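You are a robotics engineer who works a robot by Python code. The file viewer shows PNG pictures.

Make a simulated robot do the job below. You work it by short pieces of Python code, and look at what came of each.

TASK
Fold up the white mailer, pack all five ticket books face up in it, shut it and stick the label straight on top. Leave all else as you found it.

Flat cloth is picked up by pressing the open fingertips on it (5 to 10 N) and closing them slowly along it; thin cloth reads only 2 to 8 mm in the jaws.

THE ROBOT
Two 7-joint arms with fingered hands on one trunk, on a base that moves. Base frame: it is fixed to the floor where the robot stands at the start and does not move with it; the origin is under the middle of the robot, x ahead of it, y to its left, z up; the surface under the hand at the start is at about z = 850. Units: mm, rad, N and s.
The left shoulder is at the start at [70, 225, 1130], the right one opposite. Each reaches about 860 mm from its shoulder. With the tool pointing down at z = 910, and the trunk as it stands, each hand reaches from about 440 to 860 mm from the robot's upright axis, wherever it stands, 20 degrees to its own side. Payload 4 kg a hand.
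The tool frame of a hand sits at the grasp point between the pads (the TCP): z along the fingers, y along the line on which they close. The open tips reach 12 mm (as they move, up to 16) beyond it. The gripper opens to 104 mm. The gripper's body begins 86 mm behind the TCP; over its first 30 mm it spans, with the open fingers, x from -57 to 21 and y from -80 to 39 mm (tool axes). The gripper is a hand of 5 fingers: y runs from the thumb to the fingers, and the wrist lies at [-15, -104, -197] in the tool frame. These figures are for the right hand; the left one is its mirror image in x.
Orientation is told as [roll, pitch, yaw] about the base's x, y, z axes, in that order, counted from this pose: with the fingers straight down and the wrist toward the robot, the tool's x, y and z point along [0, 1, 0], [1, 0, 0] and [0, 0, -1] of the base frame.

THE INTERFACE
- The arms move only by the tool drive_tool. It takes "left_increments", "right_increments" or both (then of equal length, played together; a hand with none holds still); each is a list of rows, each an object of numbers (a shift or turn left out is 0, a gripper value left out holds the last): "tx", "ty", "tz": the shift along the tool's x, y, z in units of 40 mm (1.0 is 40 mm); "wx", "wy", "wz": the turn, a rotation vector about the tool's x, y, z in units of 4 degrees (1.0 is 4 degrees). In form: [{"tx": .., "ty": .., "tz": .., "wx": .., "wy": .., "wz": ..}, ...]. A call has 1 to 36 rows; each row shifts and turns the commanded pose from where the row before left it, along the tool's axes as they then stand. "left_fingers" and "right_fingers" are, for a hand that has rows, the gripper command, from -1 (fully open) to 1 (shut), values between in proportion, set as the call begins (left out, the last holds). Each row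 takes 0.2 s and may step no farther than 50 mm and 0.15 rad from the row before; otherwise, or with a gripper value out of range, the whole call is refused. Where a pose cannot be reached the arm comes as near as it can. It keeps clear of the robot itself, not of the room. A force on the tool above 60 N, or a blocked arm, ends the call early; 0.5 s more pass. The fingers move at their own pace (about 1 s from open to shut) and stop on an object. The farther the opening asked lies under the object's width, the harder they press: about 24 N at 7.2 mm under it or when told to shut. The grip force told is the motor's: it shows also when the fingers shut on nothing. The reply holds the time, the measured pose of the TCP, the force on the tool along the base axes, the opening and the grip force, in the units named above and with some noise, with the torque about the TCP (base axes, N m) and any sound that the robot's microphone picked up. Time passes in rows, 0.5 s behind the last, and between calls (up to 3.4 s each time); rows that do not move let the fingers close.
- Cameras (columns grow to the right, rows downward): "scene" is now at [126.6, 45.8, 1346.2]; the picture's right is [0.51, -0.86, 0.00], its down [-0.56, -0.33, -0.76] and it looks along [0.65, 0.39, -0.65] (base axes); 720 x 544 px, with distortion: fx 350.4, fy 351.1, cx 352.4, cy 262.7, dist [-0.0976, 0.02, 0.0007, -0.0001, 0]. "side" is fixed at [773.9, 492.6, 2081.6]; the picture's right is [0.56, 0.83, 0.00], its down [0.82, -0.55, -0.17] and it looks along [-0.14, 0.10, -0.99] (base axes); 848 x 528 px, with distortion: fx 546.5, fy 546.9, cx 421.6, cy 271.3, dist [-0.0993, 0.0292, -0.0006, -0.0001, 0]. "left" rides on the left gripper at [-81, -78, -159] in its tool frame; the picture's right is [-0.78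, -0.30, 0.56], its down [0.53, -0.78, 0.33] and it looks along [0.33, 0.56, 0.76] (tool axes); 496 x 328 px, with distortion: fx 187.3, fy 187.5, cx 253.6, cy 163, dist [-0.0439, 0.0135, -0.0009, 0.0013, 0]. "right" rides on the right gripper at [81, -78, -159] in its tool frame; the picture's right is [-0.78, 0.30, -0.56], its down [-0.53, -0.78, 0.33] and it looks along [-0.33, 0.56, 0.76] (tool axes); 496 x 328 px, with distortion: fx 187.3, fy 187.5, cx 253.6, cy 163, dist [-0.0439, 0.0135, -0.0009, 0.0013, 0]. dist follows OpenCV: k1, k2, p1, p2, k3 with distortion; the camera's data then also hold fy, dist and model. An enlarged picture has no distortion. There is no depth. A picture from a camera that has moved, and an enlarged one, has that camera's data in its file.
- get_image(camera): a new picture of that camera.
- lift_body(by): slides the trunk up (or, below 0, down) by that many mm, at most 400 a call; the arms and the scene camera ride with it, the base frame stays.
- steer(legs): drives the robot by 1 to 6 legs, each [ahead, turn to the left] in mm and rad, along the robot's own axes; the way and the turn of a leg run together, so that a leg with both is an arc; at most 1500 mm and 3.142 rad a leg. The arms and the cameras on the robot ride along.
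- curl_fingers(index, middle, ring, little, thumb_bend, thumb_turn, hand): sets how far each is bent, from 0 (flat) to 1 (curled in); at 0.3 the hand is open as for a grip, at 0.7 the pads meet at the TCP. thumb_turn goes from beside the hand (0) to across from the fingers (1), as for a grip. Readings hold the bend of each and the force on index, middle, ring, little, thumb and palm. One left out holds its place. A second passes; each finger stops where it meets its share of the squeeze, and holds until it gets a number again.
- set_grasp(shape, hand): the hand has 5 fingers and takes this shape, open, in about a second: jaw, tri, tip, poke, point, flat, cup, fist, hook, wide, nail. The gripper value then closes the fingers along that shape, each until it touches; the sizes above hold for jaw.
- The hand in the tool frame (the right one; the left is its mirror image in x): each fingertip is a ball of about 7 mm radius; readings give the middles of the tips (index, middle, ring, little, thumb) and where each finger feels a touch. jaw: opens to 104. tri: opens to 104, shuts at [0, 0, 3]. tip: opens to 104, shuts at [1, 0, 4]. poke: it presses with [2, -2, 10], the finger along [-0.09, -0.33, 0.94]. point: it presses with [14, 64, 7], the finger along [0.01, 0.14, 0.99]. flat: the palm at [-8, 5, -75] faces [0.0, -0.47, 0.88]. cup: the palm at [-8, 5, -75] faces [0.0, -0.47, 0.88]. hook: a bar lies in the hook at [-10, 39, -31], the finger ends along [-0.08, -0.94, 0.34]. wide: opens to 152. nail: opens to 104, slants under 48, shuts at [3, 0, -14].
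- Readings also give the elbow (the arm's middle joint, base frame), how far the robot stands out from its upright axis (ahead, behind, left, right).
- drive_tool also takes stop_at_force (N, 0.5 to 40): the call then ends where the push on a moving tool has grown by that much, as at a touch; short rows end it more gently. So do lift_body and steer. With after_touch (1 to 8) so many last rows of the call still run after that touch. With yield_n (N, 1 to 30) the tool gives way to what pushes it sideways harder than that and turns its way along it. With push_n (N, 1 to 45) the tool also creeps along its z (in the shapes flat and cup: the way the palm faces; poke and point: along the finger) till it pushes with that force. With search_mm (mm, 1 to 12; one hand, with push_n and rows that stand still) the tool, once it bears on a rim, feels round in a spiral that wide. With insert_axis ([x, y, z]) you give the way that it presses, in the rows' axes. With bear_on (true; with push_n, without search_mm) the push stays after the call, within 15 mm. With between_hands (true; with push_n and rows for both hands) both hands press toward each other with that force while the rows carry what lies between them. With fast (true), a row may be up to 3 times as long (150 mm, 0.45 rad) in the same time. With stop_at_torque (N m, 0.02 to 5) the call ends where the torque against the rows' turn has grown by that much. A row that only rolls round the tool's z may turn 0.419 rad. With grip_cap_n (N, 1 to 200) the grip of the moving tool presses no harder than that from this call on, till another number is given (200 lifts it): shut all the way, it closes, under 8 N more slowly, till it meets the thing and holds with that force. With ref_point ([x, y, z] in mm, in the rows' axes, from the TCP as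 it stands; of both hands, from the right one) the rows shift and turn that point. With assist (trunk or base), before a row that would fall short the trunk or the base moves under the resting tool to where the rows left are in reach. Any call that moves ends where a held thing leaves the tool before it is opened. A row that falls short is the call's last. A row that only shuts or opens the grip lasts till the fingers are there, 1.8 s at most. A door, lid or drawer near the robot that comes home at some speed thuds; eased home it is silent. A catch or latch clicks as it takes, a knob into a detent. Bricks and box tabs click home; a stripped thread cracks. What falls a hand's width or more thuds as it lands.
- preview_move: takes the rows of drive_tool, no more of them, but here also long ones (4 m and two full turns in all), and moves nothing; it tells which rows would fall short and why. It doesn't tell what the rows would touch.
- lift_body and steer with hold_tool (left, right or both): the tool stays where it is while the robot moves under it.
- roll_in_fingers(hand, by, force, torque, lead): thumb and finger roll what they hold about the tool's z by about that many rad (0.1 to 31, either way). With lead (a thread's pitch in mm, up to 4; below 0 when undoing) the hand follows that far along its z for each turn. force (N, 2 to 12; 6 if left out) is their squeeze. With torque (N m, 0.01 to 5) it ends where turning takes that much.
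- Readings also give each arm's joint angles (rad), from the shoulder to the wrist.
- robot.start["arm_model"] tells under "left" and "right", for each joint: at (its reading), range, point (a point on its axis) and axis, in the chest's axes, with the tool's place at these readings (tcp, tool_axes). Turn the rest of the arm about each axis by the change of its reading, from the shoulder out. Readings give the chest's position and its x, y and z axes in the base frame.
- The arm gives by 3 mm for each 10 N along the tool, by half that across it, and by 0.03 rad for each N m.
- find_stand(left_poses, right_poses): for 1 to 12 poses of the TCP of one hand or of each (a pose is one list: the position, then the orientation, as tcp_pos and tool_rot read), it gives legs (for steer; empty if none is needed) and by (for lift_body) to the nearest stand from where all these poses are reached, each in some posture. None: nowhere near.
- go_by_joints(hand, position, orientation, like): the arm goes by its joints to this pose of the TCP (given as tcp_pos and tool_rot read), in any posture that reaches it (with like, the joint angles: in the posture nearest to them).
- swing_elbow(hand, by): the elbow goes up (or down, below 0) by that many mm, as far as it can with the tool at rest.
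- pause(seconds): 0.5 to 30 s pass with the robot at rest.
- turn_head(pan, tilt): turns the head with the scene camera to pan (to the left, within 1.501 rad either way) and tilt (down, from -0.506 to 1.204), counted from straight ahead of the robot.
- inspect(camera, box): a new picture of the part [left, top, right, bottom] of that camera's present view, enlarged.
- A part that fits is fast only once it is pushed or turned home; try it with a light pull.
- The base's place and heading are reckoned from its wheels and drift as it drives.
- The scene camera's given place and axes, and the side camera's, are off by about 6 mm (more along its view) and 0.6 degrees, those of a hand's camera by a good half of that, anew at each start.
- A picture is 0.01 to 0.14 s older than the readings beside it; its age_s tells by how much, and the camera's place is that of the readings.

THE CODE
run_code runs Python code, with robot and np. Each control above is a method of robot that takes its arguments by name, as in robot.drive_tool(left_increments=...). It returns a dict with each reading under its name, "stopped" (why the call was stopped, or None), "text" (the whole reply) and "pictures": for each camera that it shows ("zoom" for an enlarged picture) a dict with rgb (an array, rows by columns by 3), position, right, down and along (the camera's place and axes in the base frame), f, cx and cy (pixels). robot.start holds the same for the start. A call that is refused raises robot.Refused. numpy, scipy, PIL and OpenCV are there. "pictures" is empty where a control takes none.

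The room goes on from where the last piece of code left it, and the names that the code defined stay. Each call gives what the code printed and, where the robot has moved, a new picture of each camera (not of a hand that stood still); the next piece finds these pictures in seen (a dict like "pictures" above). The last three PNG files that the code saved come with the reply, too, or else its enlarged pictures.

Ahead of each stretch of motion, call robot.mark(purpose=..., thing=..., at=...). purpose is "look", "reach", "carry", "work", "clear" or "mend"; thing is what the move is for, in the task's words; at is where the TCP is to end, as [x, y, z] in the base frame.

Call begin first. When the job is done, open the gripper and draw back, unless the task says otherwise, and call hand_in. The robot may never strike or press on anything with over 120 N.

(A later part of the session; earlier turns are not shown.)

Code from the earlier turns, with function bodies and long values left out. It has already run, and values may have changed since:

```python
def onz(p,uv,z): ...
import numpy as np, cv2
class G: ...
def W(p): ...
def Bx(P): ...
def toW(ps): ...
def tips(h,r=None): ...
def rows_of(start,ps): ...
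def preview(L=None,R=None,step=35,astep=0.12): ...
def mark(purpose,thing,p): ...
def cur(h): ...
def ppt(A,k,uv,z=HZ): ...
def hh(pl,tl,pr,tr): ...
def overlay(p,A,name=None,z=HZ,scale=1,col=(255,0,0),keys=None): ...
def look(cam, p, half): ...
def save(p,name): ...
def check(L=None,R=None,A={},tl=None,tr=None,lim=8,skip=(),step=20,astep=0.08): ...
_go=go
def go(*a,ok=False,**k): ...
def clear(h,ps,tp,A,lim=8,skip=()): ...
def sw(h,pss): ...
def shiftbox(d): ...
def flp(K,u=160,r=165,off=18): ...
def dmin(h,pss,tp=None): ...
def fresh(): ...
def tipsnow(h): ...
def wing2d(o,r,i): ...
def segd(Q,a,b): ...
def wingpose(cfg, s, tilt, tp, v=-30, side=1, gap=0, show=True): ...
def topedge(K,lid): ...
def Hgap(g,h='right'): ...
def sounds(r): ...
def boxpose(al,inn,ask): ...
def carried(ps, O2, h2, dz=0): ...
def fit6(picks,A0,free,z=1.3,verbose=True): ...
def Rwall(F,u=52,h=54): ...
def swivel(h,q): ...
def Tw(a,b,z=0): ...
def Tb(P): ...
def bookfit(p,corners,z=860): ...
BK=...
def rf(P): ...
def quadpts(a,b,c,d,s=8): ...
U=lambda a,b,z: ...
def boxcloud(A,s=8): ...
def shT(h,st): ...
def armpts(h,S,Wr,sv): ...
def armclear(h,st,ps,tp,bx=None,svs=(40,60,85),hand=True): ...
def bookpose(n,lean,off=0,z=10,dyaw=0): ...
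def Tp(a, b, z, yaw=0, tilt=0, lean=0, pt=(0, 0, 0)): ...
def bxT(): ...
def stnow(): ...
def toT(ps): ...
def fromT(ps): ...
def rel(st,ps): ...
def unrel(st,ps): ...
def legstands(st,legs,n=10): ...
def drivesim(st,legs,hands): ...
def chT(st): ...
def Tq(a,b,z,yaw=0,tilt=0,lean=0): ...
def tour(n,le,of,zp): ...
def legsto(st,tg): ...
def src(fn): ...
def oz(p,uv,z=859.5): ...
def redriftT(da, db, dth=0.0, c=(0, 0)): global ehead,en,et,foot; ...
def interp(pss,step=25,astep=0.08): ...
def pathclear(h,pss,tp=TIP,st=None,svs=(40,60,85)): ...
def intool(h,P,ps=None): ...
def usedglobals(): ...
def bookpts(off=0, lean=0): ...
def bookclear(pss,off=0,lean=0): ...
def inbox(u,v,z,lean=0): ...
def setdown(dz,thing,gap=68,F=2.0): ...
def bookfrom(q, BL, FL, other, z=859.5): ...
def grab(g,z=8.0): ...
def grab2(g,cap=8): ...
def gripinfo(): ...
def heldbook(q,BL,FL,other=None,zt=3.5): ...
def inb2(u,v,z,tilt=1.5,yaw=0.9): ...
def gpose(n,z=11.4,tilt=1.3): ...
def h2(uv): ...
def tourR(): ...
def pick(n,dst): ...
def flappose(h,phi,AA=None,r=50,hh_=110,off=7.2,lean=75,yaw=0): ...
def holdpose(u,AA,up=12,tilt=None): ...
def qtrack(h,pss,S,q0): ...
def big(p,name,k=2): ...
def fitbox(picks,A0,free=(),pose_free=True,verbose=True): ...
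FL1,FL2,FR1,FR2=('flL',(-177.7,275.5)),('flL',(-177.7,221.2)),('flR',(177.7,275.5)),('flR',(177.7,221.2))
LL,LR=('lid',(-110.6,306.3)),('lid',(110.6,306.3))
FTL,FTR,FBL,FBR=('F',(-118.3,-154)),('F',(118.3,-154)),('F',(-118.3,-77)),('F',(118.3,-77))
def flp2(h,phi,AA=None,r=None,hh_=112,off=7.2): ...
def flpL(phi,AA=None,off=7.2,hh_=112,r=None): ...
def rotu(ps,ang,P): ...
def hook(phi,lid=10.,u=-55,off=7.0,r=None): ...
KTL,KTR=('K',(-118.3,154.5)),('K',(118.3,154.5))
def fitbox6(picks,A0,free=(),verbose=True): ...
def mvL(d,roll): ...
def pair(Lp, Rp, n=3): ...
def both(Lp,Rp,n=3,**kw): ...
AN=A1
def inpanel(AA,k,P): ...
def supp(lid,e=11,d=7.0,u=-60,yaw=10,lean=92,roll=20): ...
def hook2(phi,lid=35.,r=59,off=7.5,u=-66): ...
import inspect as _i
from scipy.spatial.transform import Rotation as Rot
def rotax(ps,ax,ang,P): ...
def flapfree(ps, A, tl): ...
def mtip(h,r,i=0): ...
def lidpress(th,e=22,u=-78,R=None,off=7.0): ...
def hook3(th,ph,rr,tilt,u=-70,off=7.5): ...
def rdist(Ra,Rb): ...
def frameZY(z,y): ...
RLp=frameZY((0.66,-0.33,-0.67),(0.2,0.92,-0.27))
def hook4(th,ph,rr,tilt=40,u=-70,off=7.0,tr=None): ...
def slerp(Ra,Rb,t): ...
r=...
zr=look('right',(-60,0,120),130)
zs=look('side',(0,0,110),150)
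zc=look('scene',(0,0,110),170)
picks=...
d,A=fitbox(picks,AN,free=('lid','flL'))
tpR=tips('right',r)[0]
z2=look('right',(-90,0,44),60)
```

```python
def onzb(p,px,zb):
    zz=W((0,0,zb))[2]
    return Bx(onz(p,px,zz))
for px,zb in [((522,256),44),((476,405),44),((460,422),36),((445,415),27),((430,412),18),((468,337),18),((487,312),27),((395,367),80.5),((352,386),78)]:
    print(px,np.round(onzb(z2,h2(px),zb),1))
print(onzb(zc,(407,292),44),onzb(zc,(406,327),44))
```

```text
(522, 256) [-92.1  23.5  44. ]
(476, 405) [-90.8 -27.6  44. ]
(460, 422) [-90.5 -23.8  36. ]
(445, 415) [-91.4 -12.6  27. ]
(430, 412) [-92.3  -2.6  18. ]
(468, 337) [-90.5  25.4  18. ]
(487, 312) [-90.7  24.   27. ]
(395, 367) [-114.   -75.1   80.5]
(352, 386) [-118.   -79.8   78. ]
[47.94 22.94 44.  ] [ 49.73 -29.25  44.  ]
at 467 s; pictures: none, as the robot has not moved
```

```python
TR=np.array(r['right_fingertips']); TL=np.array(r['left_fingertips']); print(TR,TL)
TL0=TL.copy()
plan=[(35.5,80,64,26),(37.5,93,59,25),(42,106,55,24),(50,114,52,23),(59,115,50,22),(68,112,47,21)]
LP=[];RP=[]
for th,ph,rr,e in plan:
    A=dict(AN,lid=th,tuck=ph)
    l=lidpress(th+0.8,e,-88,RLp); p=hook4(th,ph,rr,40)
    LP.append(l);RP.append(p)
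    tt=[p[0]+p[1]@t for t in TR]
    print(th,ph,np.round(p[0]-cur('right')[0]),'r',[np.round(inpanel(A,'tuck',t)[1:]-(306.3,0),1) for t in tt[:3]],'thumb',np.round(tt[4]),'idx',np.round(tt[0]),'edge',np.round(ppt(A,'tuck',(0,377),0)))
    print('    ',clear('left',l,TL0,A,lim=5),clear('right',p,TR,A,lim=5),hh(l,TL0,p,TR),sw('left',[l]),sw('right',[p]))
```

```text
[[  6.   49.1   5.3]
 [-11.9  59.    4.1]
 [-28.   60.7   0.3]
 [-43.2  57.2 -18.6]
 [  0.  -59.8   1.7]] [[-13.6  62.9  -0.3]
 [  9.8  -6.4 -58.8]
 [ 24.7  -9.6 -62.2]
 [ 37.4  -9.7 -66.9]
 [-18.5  31.  -26.8]]
35.5 80 [-2. -2. -2.] r [array([64., -7.]), array([ 54.8, -10.8]), array([ 54.2, -14.9])] thumb [ -64. -155.  117.] idx [-70. -69. 184.] edge [  0. -72. 175.]
     {('indexT', 'lid'): -1.8, ('index3', 'lid'): -0.4, ('index2', 'lid'): 2.1, ('thumbT', 'lid'): 3.5, ('th2', 'lid'): 3.5, ('th2', 'tuck'): 3.9, ('thumbT', 'tuck'): 3.9} {('indexT', 'tuck'): -0.0, ('index3', 'tuck'): 3.2, ('middleT', 'tuck'): 3.8} (62.3, 'th2', 'indexT') [547] [531]
37.5 93 [ -2.   5. -17.] r [array([59., -7.]), array([49.1, -8.3]), array([ 47.4, -12.1])] thumb [ -64. -148.  102.] idx [-70. -63. 169.] edge [  0. -67. 156.]
     {('indexT', 'lid'): -1.8, ('index3', 'lid'): -0.4, ('index2', 'lid'): 2.3} {('indexT', 'tuck'): -0.0, ('middleT', 'tuck'): 1.3, ('index3', 'tuck'): 3.6, ('middle3', 'tuck'): 4.8} (59.5, 'indexT', 'middleT') [544] [543]
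42 106 [ -2.   8. -34.] r [array([55. , -8.7]), array([45.2, -7. ]), array([ 42.4, -10.1])] thumb [ -64. -145.   85.] idx [-70. -59. 152.] edge [  0. -61. 134.]
     {('indexT', 'lid'): -1.8, ('index3', 'lid'): -0.2, ('index2', 'lid'): 2.8} {('middleT', 'tuck'): -0.0, ('indexT', 'tuck'): 1.7, ('ringT', 'tuck'): 3.1, ('middle3', 'tuck'): 3.7} (51.9, 'indexT', 'middleT') [538] [554]
50 114 [ -2.   4. -55.] r [array([ 52. , -11.4]), array([43., -7.]), array([39.5, -9.3])] thumb [ -64. -149.   65.] idx [-70. -63. 132.] edge [  0. -58. 111.]
     {('indexT', 'lid'): -1.8, ('index3', 'lid'): 0.0, ('index2', 'lid'): 3.6} {('middleT', 'tuck'): 0.0, ('ringT', 'tuck'): 2.3, ('middle3', 'tuck'): 3.6, ('indexT', 'tuck'): 4.4} (47.9, 'indexT', 'middleT') [530] [565]
59 115 [ -2.  -3. -75.] r [array([ 50. , -12.9]), array([41.9, -7. ]), array([38.1, -8.6])] thumb [ -64. -156.   44.] idx [-70. -70. 111.] edge [  0. -60.  89.]
     {('indexT', 'lid'): -1.8, ('index3', 'lid'): 0.3, ('index2', 'lid'): 4.4} {('middleT', 'tuck'): 0.0, ('ringT', 'tuck'): 1.6, ('middle3', 'tuck'): 3.4} (46.7, 'indexT', 'middleT') [525] [575]
68 112 [ -2.  -9. -95.] r [array([ 47. , -13.7]), array([39.6, -7. ]), array([35.6, -8.2])] thumb [ -64. -163.   24.] idx [-70. -77.  91.] edge [  0. -64.  67.]
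     {('indexT', 'lid'): -1.8, ('index3', 'lid'): 0.4, ('index2', 'lid'): 5.0} {('middleT', 'tuck'): 0.0, ('ringT', 'tuck'): 1.2, ('middle3', 'tuck'): 3.2, ('ring3', 'tuck'): 4.5} (45.8, 'indexT', 'middleT') [523] [585]
at 467 s; pictures: none, as the robot has not moved
```

```python
mark('work','white mailer lid',LP[2][0])
r=both(LP[:3],[cur('right')]+RP[1:3],n=3)
print(tips('left',r)[0]); print(tips('right',r)[:3])
A1=dict(AN,lid=42,tuck=102)
zs=look('side',(0,0,110),150); overlay(zs,A1,'o1.png',keys=['lid','tuck','F','K'])
zr=look('right',(-60,0,110),130); overlay(zr,A1,'o3.png',scale=2,keys=['lid','tuck','F','flL'])
zc=look('scene',(0,0,110),170); overlay(zc,A1,'o2.png',keys=['lid','tuck','F','flR'])
```

```text
t 469.0 stopped: None
left tcp [-108.63  -60.99  187.  ] F [-0.9   2.25  1.5 ] ff [2.6, 0.0, 0.0, 0.1, 0.0, 0.0] gap 0.2 err [ 1.45 -0.12  0.55]
right tcp [ -63.01 -101.42  125.7 ] F [ 0.59 -3.72  1.9 ] ff [0.1, 4.0, 0.1, 0.0, 0.1, 0.0] gap 101.1 err [ 0.99 -1.07  0.99]
[-86.8   -0.14 179.85]
[[-68.96 -54.49 161.79]
 [-50.47 -55.7  159.71]
 [-34.76 -55.21 164.88]]
at 469 s; pictures: scene, right, left, side, o1.png, o3.png, o2.png
```

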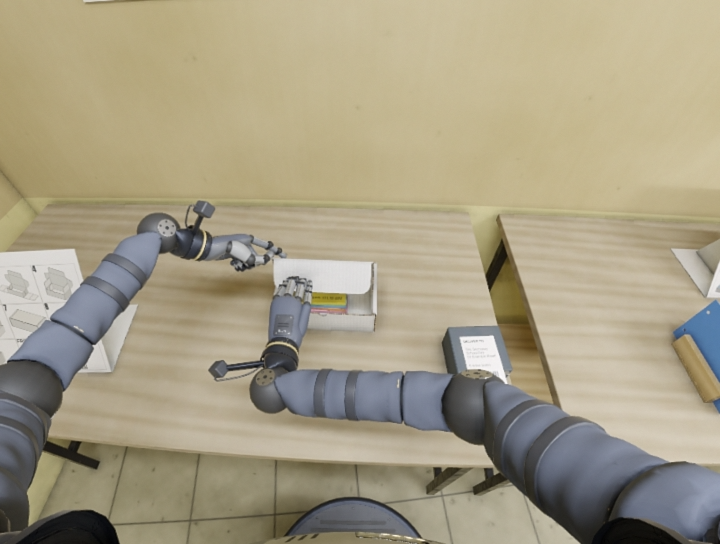

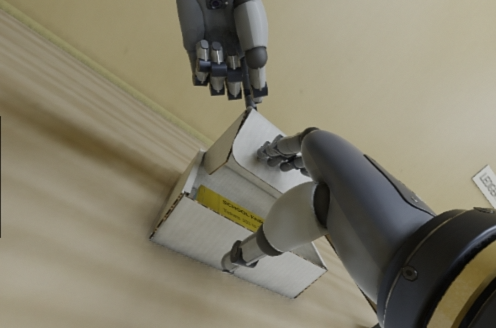

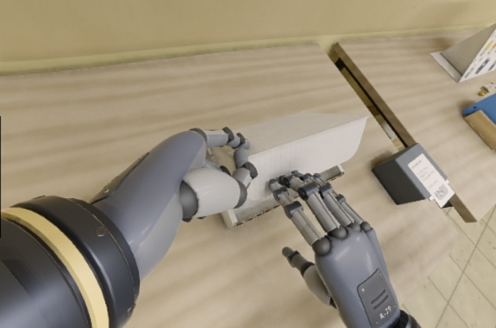

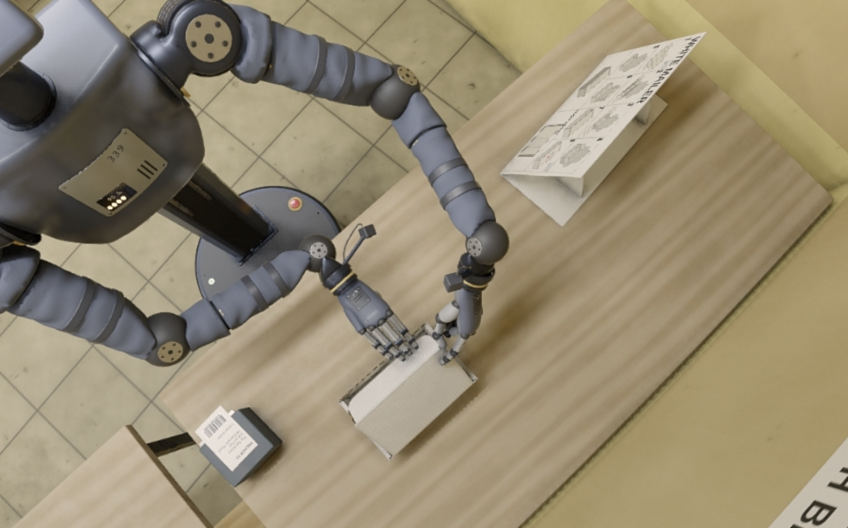

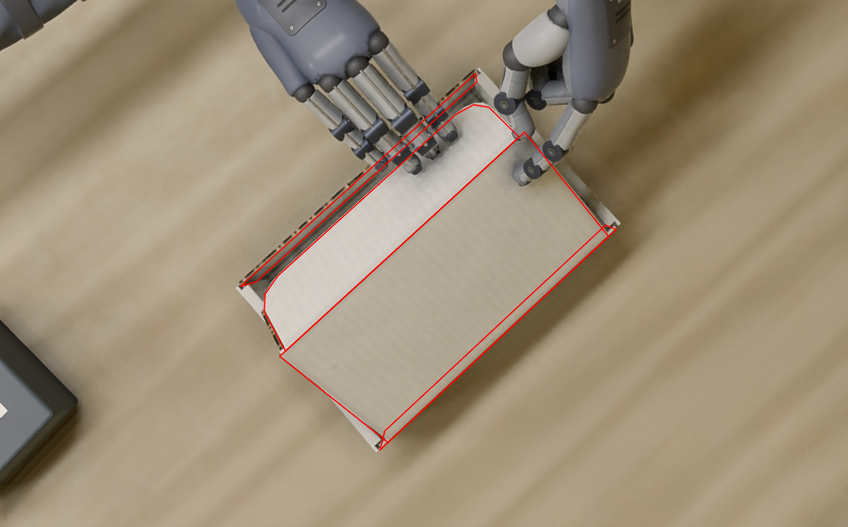

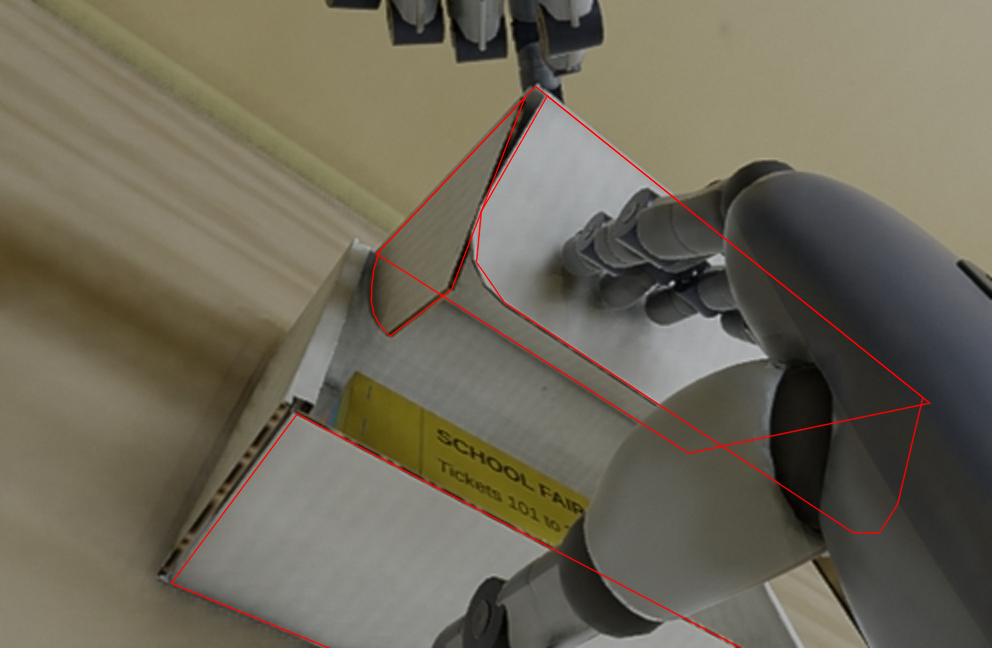

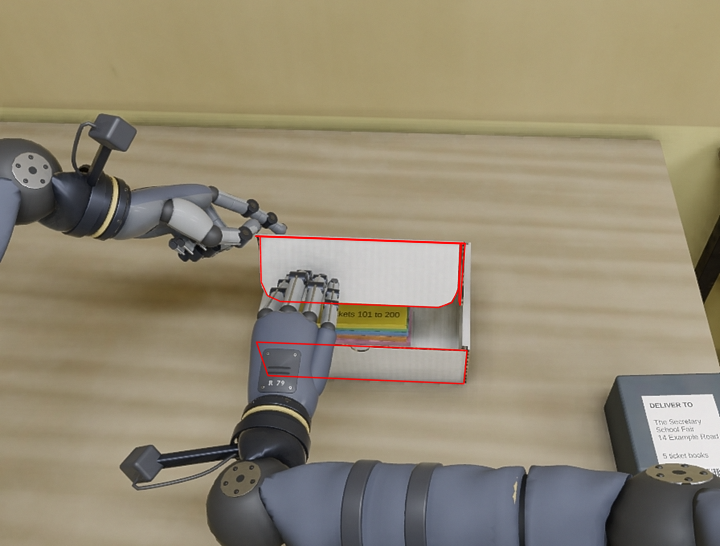

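```python
AN.update(lid=42,tuck=102)
TR=np.array(r['right_fingertips']); TL0=np.array(r['left_fingertips']); print(TR[:3],TL0[0])
print([np.round(inpanel(AN,'tuck',t)[1:]-(306.3,0),1) for t in tips('right',r)[:3]], inpanel(AN,'lid',tips('left',r)[0]))
plan=[(49,111,41,23),(59,113,40,22),(69.5,111,39,21)]
LP=[];RP=[]
for th,ph,rr,e in plan:
    A=dict(AN,lid=th,tuck=ph)
    l=lidpress(th+0.6,e,-88,RLp); p=hook4(th,ph,rr,40)
    LP.append(l);RP.append(p)
    tt=[p[0]+p[1]@t for t in TR]
    print(th,ph,np.round(p[0]-cur('right')[0]),np.round(l[0]-cur('left')[0]),'thumb',np.round(tt[4]),'mid',np.round(tt[1]),clear('right',p,TR,A,lim=3))
assert (RP[-1][0]+RP[-1][1]@TR[4])[2]>18
mark('work','white mailer lid',LP[-1][0])
r=both(LP,RP,n=3)
print(tips('left',r)[0]); print(tips('right',r)[:3]); print(sounds(r))
A1=dict(AN,lid=69,tuck=107)
zs=look('side',(0,0,90),150); overlay(zs,A1,'o1.png',keys=['lid','tuck','F','K'])
zr=look('right',(-60,-30,90),130); overlay(zr,A1,'o3.png',scale=2,keys=['lid','F','flL'])
zc=look('scene',(0,0,90),170); save(zc,'o2.png')
```

```text
[[  6.2  59.1   3.1]
 [-12.3  56.9   3.9]
 [-28.   60.7   0.3]] [-13.6  63.6  -0.9]
[array([45. , -6.7]), array([47.4, -6.5]), array([42.9, -9.2])] [-86.8 282.5  -6.3]
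49 111 [  0.  -4. -16.] [  0. -13. -10.] thumb [ -64. -149.   69.] mid [-52. -58. 143.] {('indexT', 'tuck'): 0.0, ('middleT', 'tuck'): 0.4, ('ringT', 'tuck'): 1.7}
59 113 [  0. -11. -40.] [  0. -28. -26.] thumb [ -64. -157.   45.] mid [-52. -66. 119.] {('indexT', 'tuck'): 0.0, ('middleT', 'tuck'): 0.8, ('ringT', 'tuck'): 1.1}
69.5 111 [  0. -18. -65.] [  0. -41. -47.] thumb [ -64. -163.   20.] mid [-52. -72.  93.] {('indexT', 'tuck'): 0.0, ('ringT', 'tuck'): 0.6, ('middleT', 'tuck'): 1.2}
t 471.6 stopped: None
left tcp [-109.03  -99.1   141.1 ] F [0.55 2.45 2.9 ] ff [3.5, 0.0, 0.2, 0.0, 0.0, 0.1] gap 0.2 err [0.79 2.74 1.34]
right tcp [ -62.1  -120.13   60.4 ] F [-0.39 -2.77 -1.9 ] ff [0.0, 3.5, 0.1, 0.0, 0.0, 0.0] gap 103.6 err [ 1.7  -1.64  0.82]
[-87.07 -40.01 134.71]
[[-68.21 -74.48  95.16]
 [-51.11 -71.85  95.55]
 [-33.99 -73.41  99.08]]
[]
at 472 s; pictures: scene, right, left, side, o1.png, o3.png, o2.png
```

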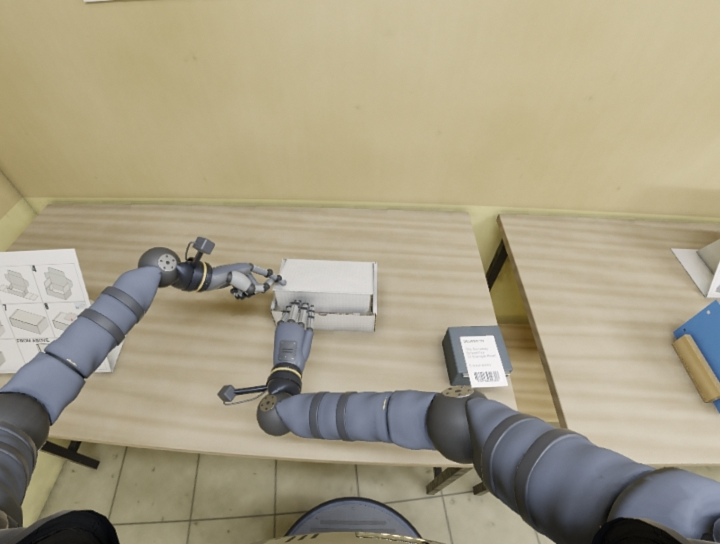

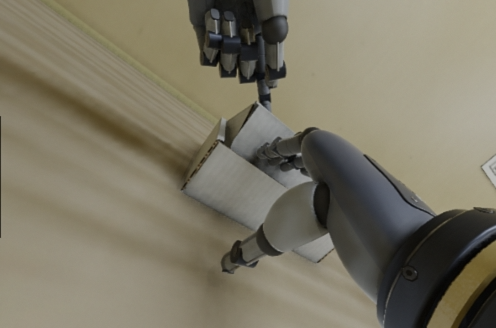

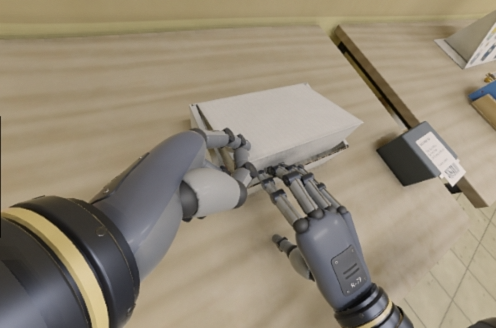

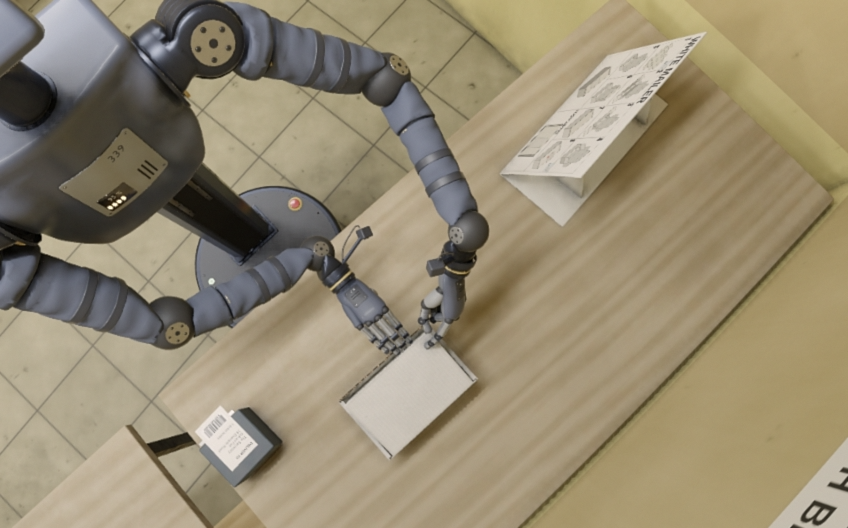

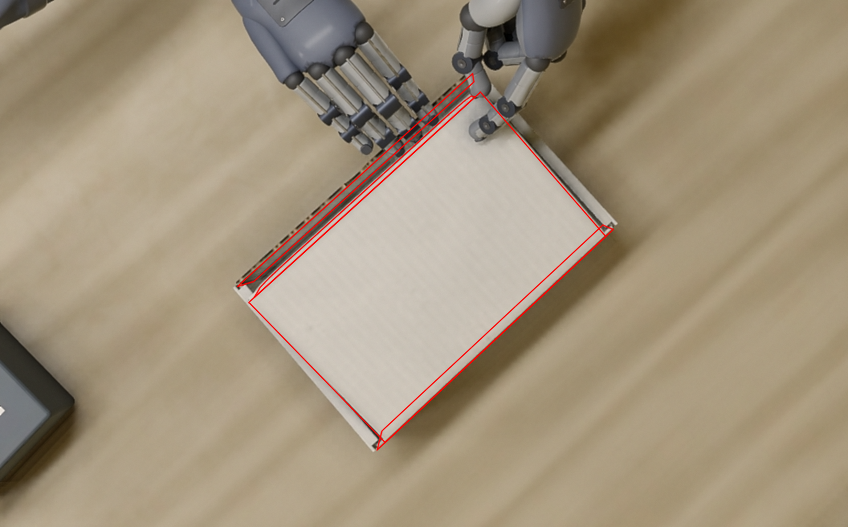

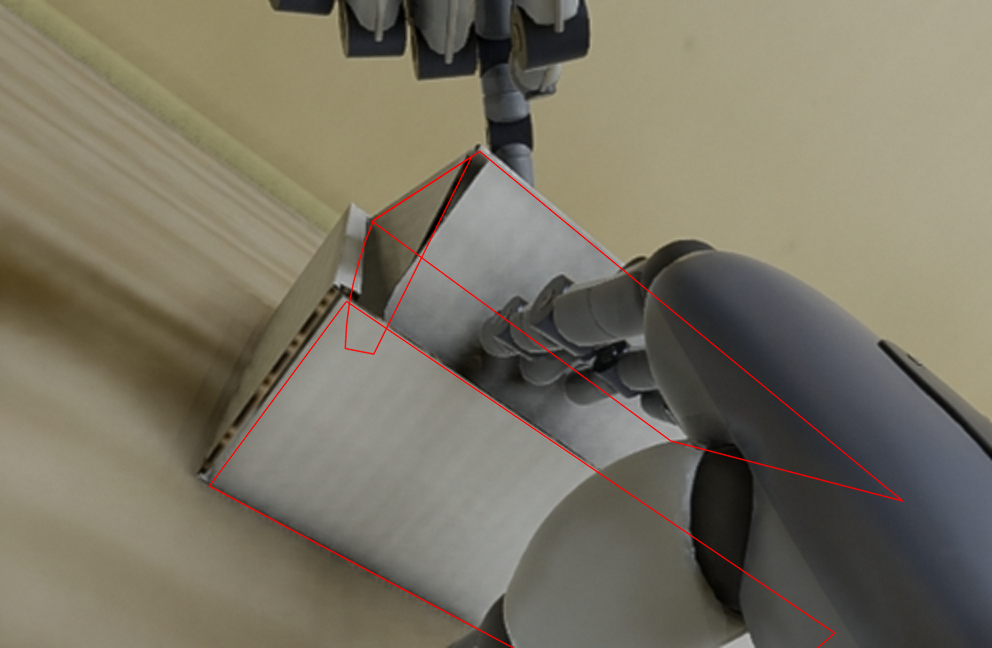

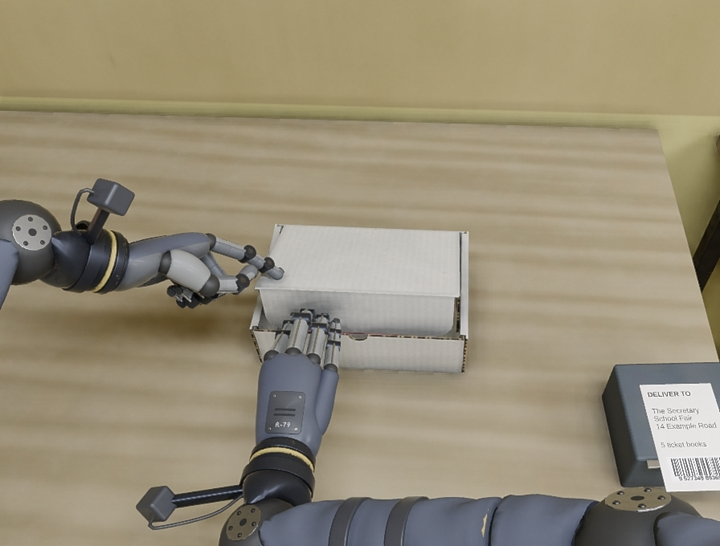

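```python
AN.update(lid=68,tuck=107)
TL0=np.array(r['left_fingertips'])
pr_=cur('right')
rb=(pr_[0]+np.array((14,-26,14)),pr_[1])
l1=lidpress(72.5,21,-88,RLp)
mark('work','white mailer lid',l1[0])
r=both([l1],[rb],n=3)
print(tips('left',r)[0])
if r['stopped'] is None and r['left_finger forces'][0]<8:
    LP=[lidpress(th,20,-88,RLp) for th in (78,84,90)]
    LP.append((LP[-1][0]+np.array((0,0,-7)),RLp))
    mark('work','white mailer lid',LP[-1][0])
    r=go(L=LP,step=6,stop_at_force=7,ok=True)
    print(r['text'][:400]); print(tips('left',r)[0]); print(sounds(r))
zc=look('scene',(0,0,70),150); save(zc,'o2.png')
zr=look('right',(-60,-30,70),130); big(zr,'o3.png')
```

```text
t 472.7 stopped: None
left tcp [-109.35 -101.38  135.2 ] F [0.48 0.54 3.3 ] ff [2.7, 0.1, 0.1, 0.0, 0.0, 0.0] gap 95.9 err [0.73 0.78 0.9 ]
right tcp [ -48.68 -144.63   75.1 ] F [0.04 1.   0.6 ] ff [0.0, 0.0, 0.1, 0.0, 0.0, 0.1] gap 103.7 err [ 1.12 -0.14  1.52]
[-87.76 -45.74 127.26]
Traceback (most recent call last):
  File "code295", line 14, in <module>
    r=go(L=LP,step=6,stop_at_force=7,ok=True)
  File "code41", line 5, in go
    r=_go(*a,**k)
TypeError: 'list' object is not callable
at 473 s; pictures: scene, right, left, side
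```

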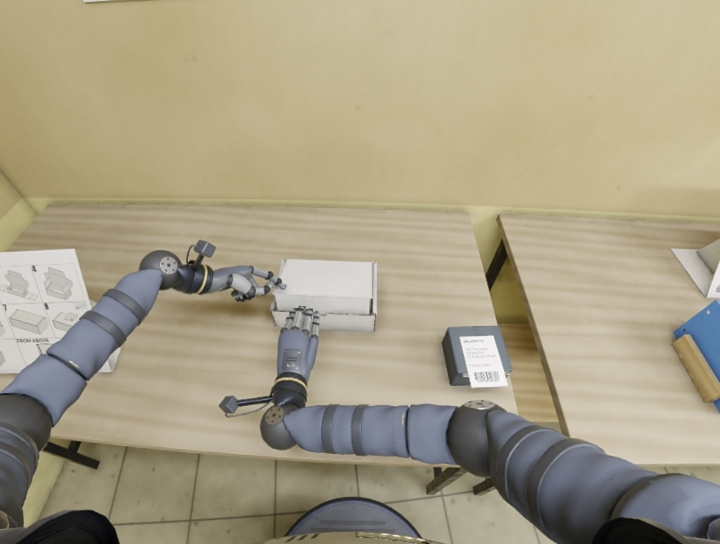

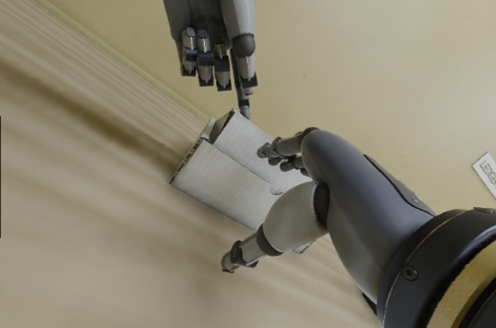

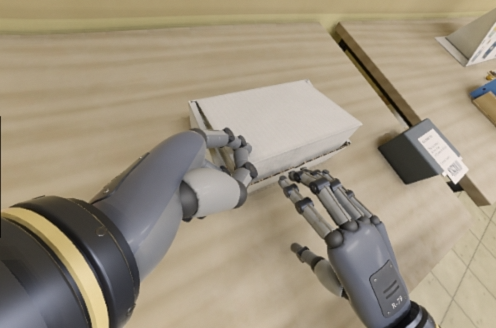

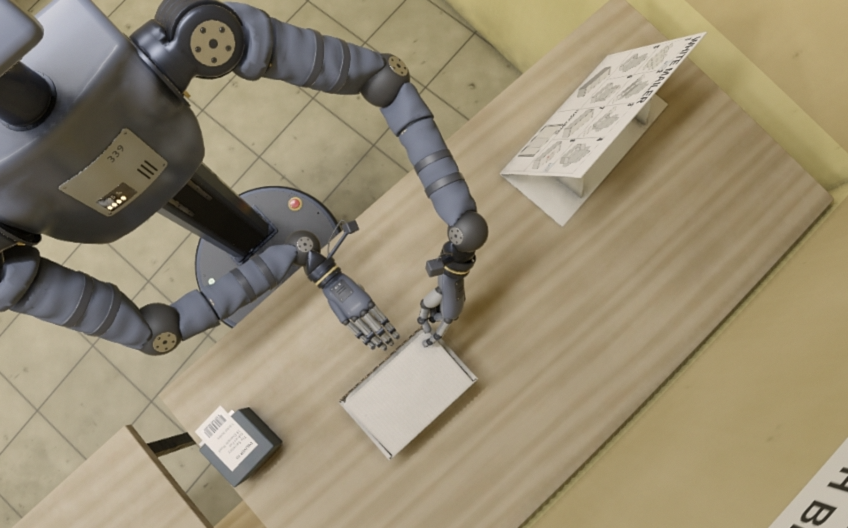

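```python
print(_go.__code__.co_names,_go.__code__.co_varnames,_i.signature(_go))
import dis,io
for f in (_go,):
    dis.dis(f)
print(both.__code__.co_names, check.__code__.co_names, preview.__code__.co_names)
import gc,types
print([ (o.__name__,o.__code__.co_filename) for o in gc.get_objects() if isinstance(o,types.FunctionType) and o.__name__=='plan'])
```

```text
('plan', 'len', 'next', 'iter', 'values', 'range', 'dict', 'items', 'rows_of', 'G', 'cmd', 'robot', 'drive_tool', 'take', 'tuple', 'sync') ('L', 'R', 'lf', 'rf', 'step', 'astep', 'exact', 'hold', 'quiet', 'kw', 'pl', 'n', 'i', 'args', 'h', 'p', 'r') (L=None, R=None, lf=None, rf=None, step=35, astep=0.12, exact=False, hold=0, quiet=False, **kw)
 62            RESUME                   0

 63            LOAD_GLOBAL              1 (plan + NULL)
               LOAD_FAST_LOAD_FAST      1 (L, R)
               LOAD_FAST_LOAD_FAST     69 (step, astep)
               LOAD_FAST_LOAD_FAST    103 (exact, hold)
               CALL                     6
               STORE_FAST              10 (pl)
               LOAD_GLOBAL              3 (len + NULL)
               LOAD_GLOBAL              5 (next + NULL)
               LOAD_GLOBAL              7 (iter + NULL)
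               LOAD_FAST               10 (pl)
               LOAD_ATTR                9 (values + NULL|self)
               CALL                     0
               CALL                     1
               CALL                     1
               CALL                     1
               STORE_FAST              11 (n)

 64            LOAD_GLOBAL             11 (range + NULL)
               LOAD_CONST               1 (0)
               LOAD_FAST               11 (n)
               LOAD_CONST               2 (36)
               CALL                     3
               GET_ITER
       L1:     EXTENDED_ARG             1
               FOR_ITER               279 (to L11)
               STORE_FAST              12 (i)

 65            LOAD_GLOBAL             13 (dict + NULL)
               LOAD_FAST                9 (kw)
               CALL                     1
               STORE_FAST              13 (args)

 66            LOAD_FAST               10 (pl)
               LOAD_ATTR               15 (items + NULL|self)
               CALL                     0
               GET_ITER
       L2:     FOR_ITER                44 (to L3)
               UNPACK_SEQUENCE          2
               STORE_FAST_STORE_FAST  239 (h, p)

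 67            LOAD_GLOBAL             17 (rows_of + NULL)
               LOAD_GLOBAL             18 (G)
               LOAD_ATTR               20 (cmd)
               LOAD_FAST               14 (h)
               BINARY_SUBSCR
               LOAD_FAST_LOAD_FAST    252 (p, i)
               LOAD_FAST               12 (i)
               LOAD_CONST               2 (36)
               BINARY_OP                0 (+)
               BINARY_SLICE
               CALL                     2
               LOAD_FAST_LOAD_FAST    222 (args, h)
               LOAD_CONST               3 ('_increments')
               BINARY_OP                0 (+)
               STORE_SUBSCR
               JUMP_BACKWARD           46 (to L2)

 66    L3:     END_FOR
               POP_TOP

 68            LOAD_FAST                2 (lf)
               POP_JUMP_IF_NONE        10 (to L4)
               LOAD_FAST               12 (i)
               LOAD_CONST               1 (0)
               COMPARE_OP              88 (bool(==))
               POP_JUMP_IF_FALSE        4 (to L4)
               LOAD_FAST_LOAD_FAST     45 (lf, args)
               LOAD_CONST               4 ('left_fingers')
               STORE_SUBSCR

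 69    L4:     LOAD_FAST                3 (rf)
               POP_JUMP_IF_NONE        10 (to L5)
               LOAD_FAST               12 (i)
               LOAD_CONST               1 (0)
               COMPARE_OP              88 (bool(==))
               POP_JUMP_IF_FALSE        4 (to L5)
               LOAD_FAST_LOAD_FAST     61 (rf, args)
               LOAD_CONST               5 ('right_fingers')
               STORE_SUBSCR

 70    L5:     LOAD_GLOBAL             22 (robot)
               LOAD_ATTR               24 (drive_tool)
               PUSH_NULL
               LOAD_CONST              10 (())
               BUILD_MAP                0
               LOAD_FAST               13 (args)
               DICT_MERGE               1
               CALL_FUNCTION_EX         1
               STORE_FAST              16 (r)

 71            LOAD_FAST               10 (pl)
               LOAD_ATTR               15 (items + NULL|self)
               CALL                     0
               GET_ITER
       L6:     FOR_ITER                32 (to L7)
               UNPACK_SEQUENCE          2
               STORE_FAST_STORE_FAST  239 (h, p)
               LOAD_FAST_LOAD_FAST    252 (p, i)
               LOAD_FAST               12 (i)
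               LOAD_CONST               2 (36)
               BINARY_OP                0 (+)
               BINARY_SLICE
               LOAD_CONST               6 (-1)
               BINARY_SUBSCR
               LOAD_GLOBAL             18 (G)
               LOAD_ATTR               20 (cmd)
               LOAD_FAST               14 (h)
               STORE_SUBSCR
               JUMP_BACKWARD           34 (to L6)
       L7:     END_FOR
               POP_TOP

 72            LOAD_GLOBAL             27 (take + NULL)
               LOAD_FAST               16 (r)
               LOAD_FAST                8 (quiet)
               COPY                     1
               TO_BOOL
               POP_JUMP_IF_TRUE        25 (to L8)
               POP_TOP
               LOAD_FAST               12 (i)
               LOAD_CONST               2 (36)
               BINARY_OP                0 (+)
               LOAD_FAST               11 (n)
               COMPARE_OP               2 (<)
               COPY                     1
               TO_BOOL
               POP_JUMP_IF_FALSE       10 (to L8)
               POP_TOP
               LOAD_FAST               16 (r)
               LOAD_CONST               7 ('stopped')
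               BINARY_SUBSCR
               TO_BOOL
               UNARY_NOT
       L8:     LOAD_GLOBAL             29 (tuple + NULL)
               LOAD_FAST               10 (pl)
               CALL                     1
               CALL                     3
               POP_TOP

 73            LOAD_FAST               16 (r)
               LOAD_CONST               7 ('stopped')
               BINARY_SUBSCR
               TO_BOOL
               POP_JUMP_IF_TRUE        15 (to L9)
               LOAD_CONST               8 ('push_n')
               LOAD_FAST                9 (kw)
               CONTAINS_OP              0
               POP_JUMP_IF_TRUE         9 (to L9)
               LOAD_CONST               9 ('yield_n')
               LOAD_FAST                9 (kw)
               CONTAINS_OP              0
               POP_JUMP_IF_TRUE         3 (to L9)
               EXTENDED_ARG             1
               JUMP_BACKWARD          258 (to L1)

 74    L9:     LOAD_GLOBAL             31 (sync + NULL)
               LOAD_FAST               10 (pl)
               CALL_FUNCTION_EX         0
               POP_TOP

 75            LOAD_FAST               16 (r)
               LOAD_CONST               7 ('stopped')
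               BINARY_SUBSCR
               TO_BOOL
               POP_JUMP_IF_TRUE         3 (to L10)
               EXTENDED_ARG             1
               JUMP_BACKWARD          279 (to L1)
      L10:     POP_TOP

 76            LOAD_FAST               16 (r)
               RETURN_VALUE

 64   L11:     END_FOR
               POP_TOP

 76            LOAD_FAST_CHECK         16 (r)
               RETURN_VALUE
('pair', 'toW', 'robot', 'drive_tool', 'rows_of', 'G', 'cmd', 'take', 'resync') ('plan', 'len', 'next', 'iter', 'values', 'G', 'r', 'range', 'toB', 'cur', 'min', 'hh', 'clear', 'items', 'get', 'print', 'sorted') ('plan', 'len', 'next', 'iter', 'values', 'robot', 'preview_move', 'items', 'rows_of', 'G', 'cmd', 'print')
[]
at 473 s; pictures: none, as the robot has not moved
```

```python
print(G.cmd['left'], toW(cur('left')))
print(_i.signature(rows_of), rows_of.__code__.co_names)
def plan(L=None,R=None,step=35,astep=0.12,exact=False,hold=0):
    out={}
    for h,wp in (('left',L),('right',R)):
        if wp is None: continue
        if isinstance(wp,tuple): wp=[wp]
        prev=G.cmd[h]; seq=[]
        for w in wp:
            w=toW(w)
            dp=np.linalg.norm(w[0]-prev[0]); da=np.linalg.norm(Rot.from_matrix(prev[1].T@w[1]).as_rotvec())
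            n=1 if exact else max(1,int(np.ceil(max(dp/step,da/astep)-1e-6)))
            for i in range(1,n+1):
                t=i/n; seq.append((prev[0]+(w[0]-prev[0])*t, slerp(prev[1],w[1],t)))
            prev=w
        out[h]=seq
    n=max(len(s) for s in out.values())+hold
    for h in out: out[h]=out[h]+[out[h][-1]]*(n-len(out[h]))
    return out
LP=[lidpress(th,20,-88,RLp) for th in (78,84,90)]
LP.append((LP[-1][0]+np.array((0,0,-7)),RLp))
q=plan(LP,None,6)
rows=rows_of(G.cmd['left'],q['left']); print(len(rows),rows[0],rows[-1])
preview(L=LP,step=6)
```

```text
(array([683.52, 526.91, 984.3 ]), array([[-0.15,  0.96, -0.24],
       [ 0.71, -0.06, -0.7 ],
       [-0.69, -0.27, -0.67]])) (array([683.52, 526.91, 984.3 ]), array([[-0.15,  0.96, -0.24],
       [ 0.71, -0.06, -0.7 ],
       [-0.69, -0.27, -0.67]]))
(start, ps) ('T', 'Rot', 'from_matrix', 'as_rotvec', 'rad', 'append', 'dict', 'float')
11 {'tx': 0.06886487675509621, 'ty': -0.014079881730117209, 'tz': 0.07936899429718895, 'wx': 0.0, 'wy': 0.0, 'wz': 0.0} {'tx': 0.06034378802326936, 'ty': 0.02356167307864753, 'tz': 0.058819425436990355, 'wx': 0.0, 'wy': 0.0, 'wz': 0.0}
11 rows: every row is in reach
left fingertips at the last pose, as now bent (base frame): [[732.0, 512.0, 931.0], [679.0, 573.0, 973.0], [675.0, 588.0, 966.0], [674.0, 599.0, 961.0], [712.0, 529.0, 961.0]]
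at 473 s; pictures: scene, side
```

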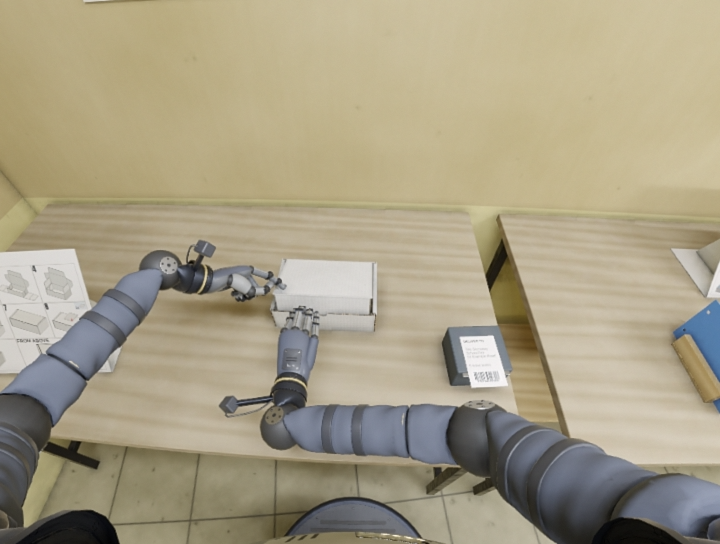

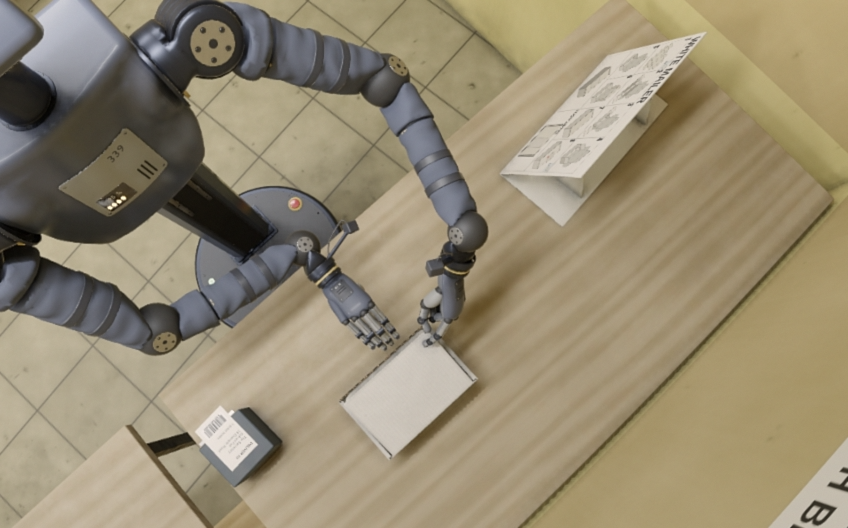

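```python
LP[-1]=(LP[-2][0]+np.array((0,0,-5)),RLp)
mark('work','white mailer lid',LP[-1][0])
r=go(L=LP,step=6,stop_at_force=7,ok=True)
print(r['text'][:300]); print(tips('left',r)[0]); print(sounds(r))
zc=look('scene',(0,0,70),150); save(zc,'o2.png')
zr=look('right',(-60,-30,70),130); big(zr,'o3.png')
```

```text
t 475.2 stopped: None
left tcp [-109.38 -112.38   90.  ] F [-0.78  0.21  1.  ] ff [1.2, 0.0, 0.0, 0.1, 0.0, 0.1] gap 0.2 err [ 0.7  -0.08 -0.5 ]
time: 475.2
left_tcp_pos: [673.5, 524.8, 940.0]
left_tool_rot: [-0.795, 0.27, -0.069]
left_ft_force: [0.1, 0.8, 1.0]
left_moment: [0.0, -0.09, 0.03]
left_finger_gap: 0.2
left_gripper_force: 0.0
left_shape: point
left_bend: [0.28, 1.0, 1.0, 1.0, 0.99, 0.87]
left_finger forces: [1.2, 0.0, 0.0, 0.1, 0.
[-87.07 -52.55  83.11]
[]
at 475 s; pictures: scene, left, side, o2.png, o3.png
```

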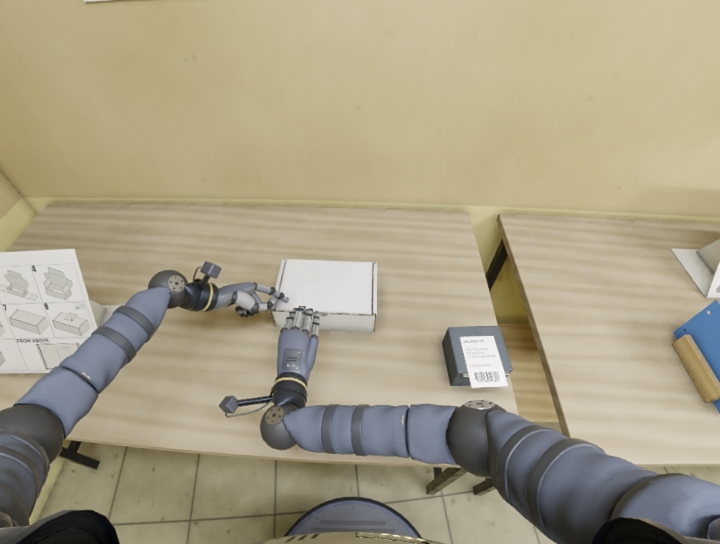

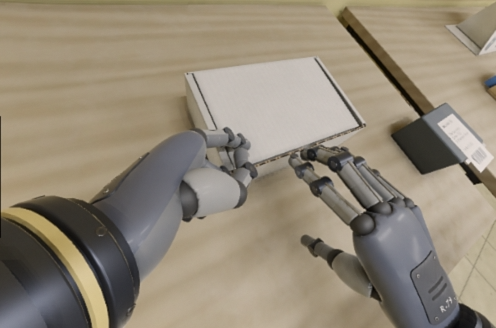

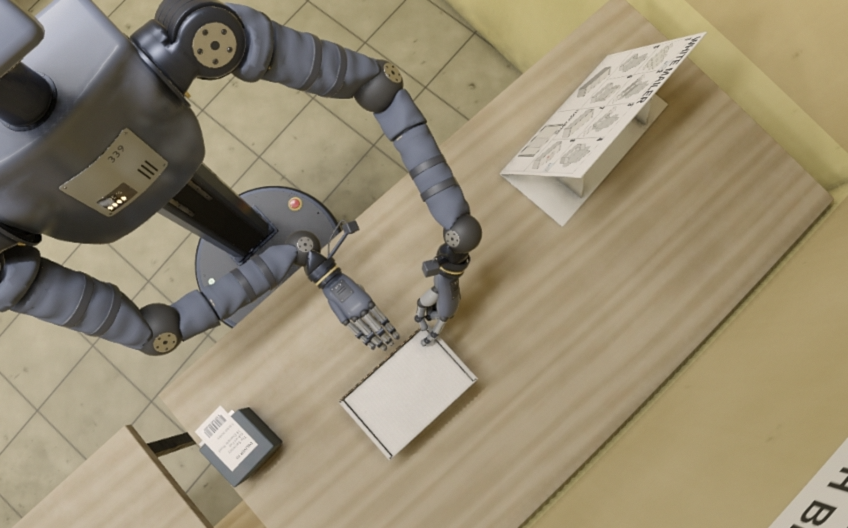

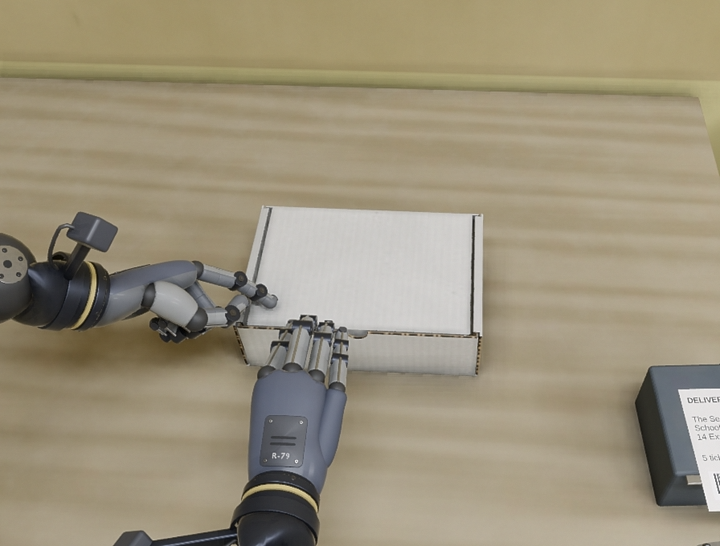

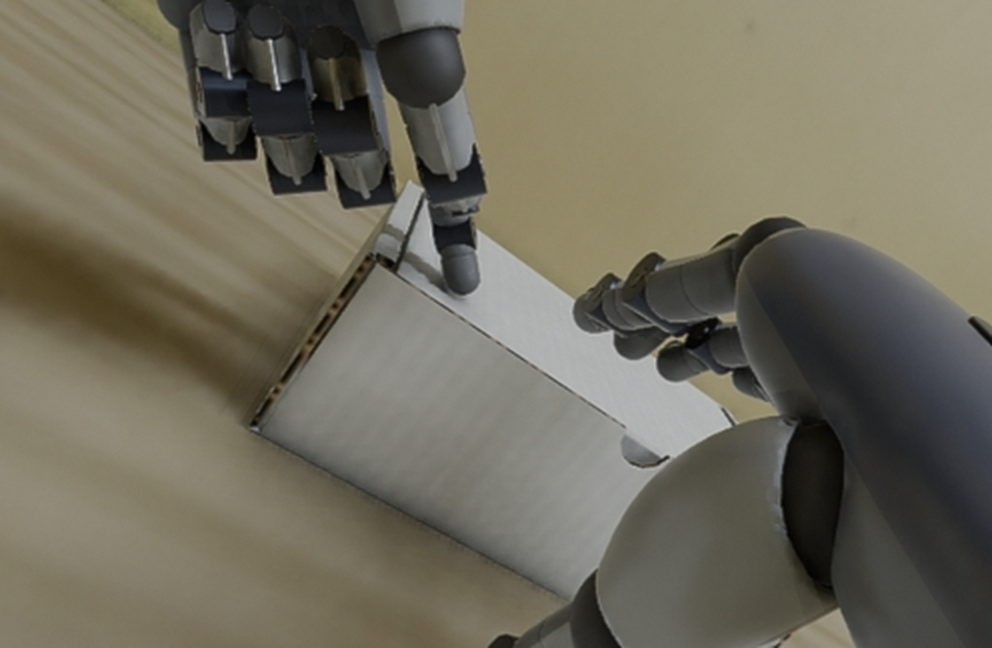

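```python
AN.update(lid=91.5,tuck=89)
pc=Tp(-335,170,74,0,0)[0] if isinstance(Tp(-335,170,74,0,0),tuple) else None
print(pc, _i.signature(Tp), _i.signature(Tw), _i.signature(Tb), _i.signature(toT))
zlc=look('scene',pc,100); save(zlc,'zlc.png')
zls=look('side',pc,110); save(zls,'zls.png')
zll=look('left',pc,110); big(zll,'zll.png')
```

```text
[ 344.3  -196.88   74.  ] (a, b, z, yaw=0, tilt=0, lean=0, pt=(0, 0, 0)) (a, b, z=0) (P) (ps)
at 475 s; pictures: zlc.png, zls.png, zll.png
```

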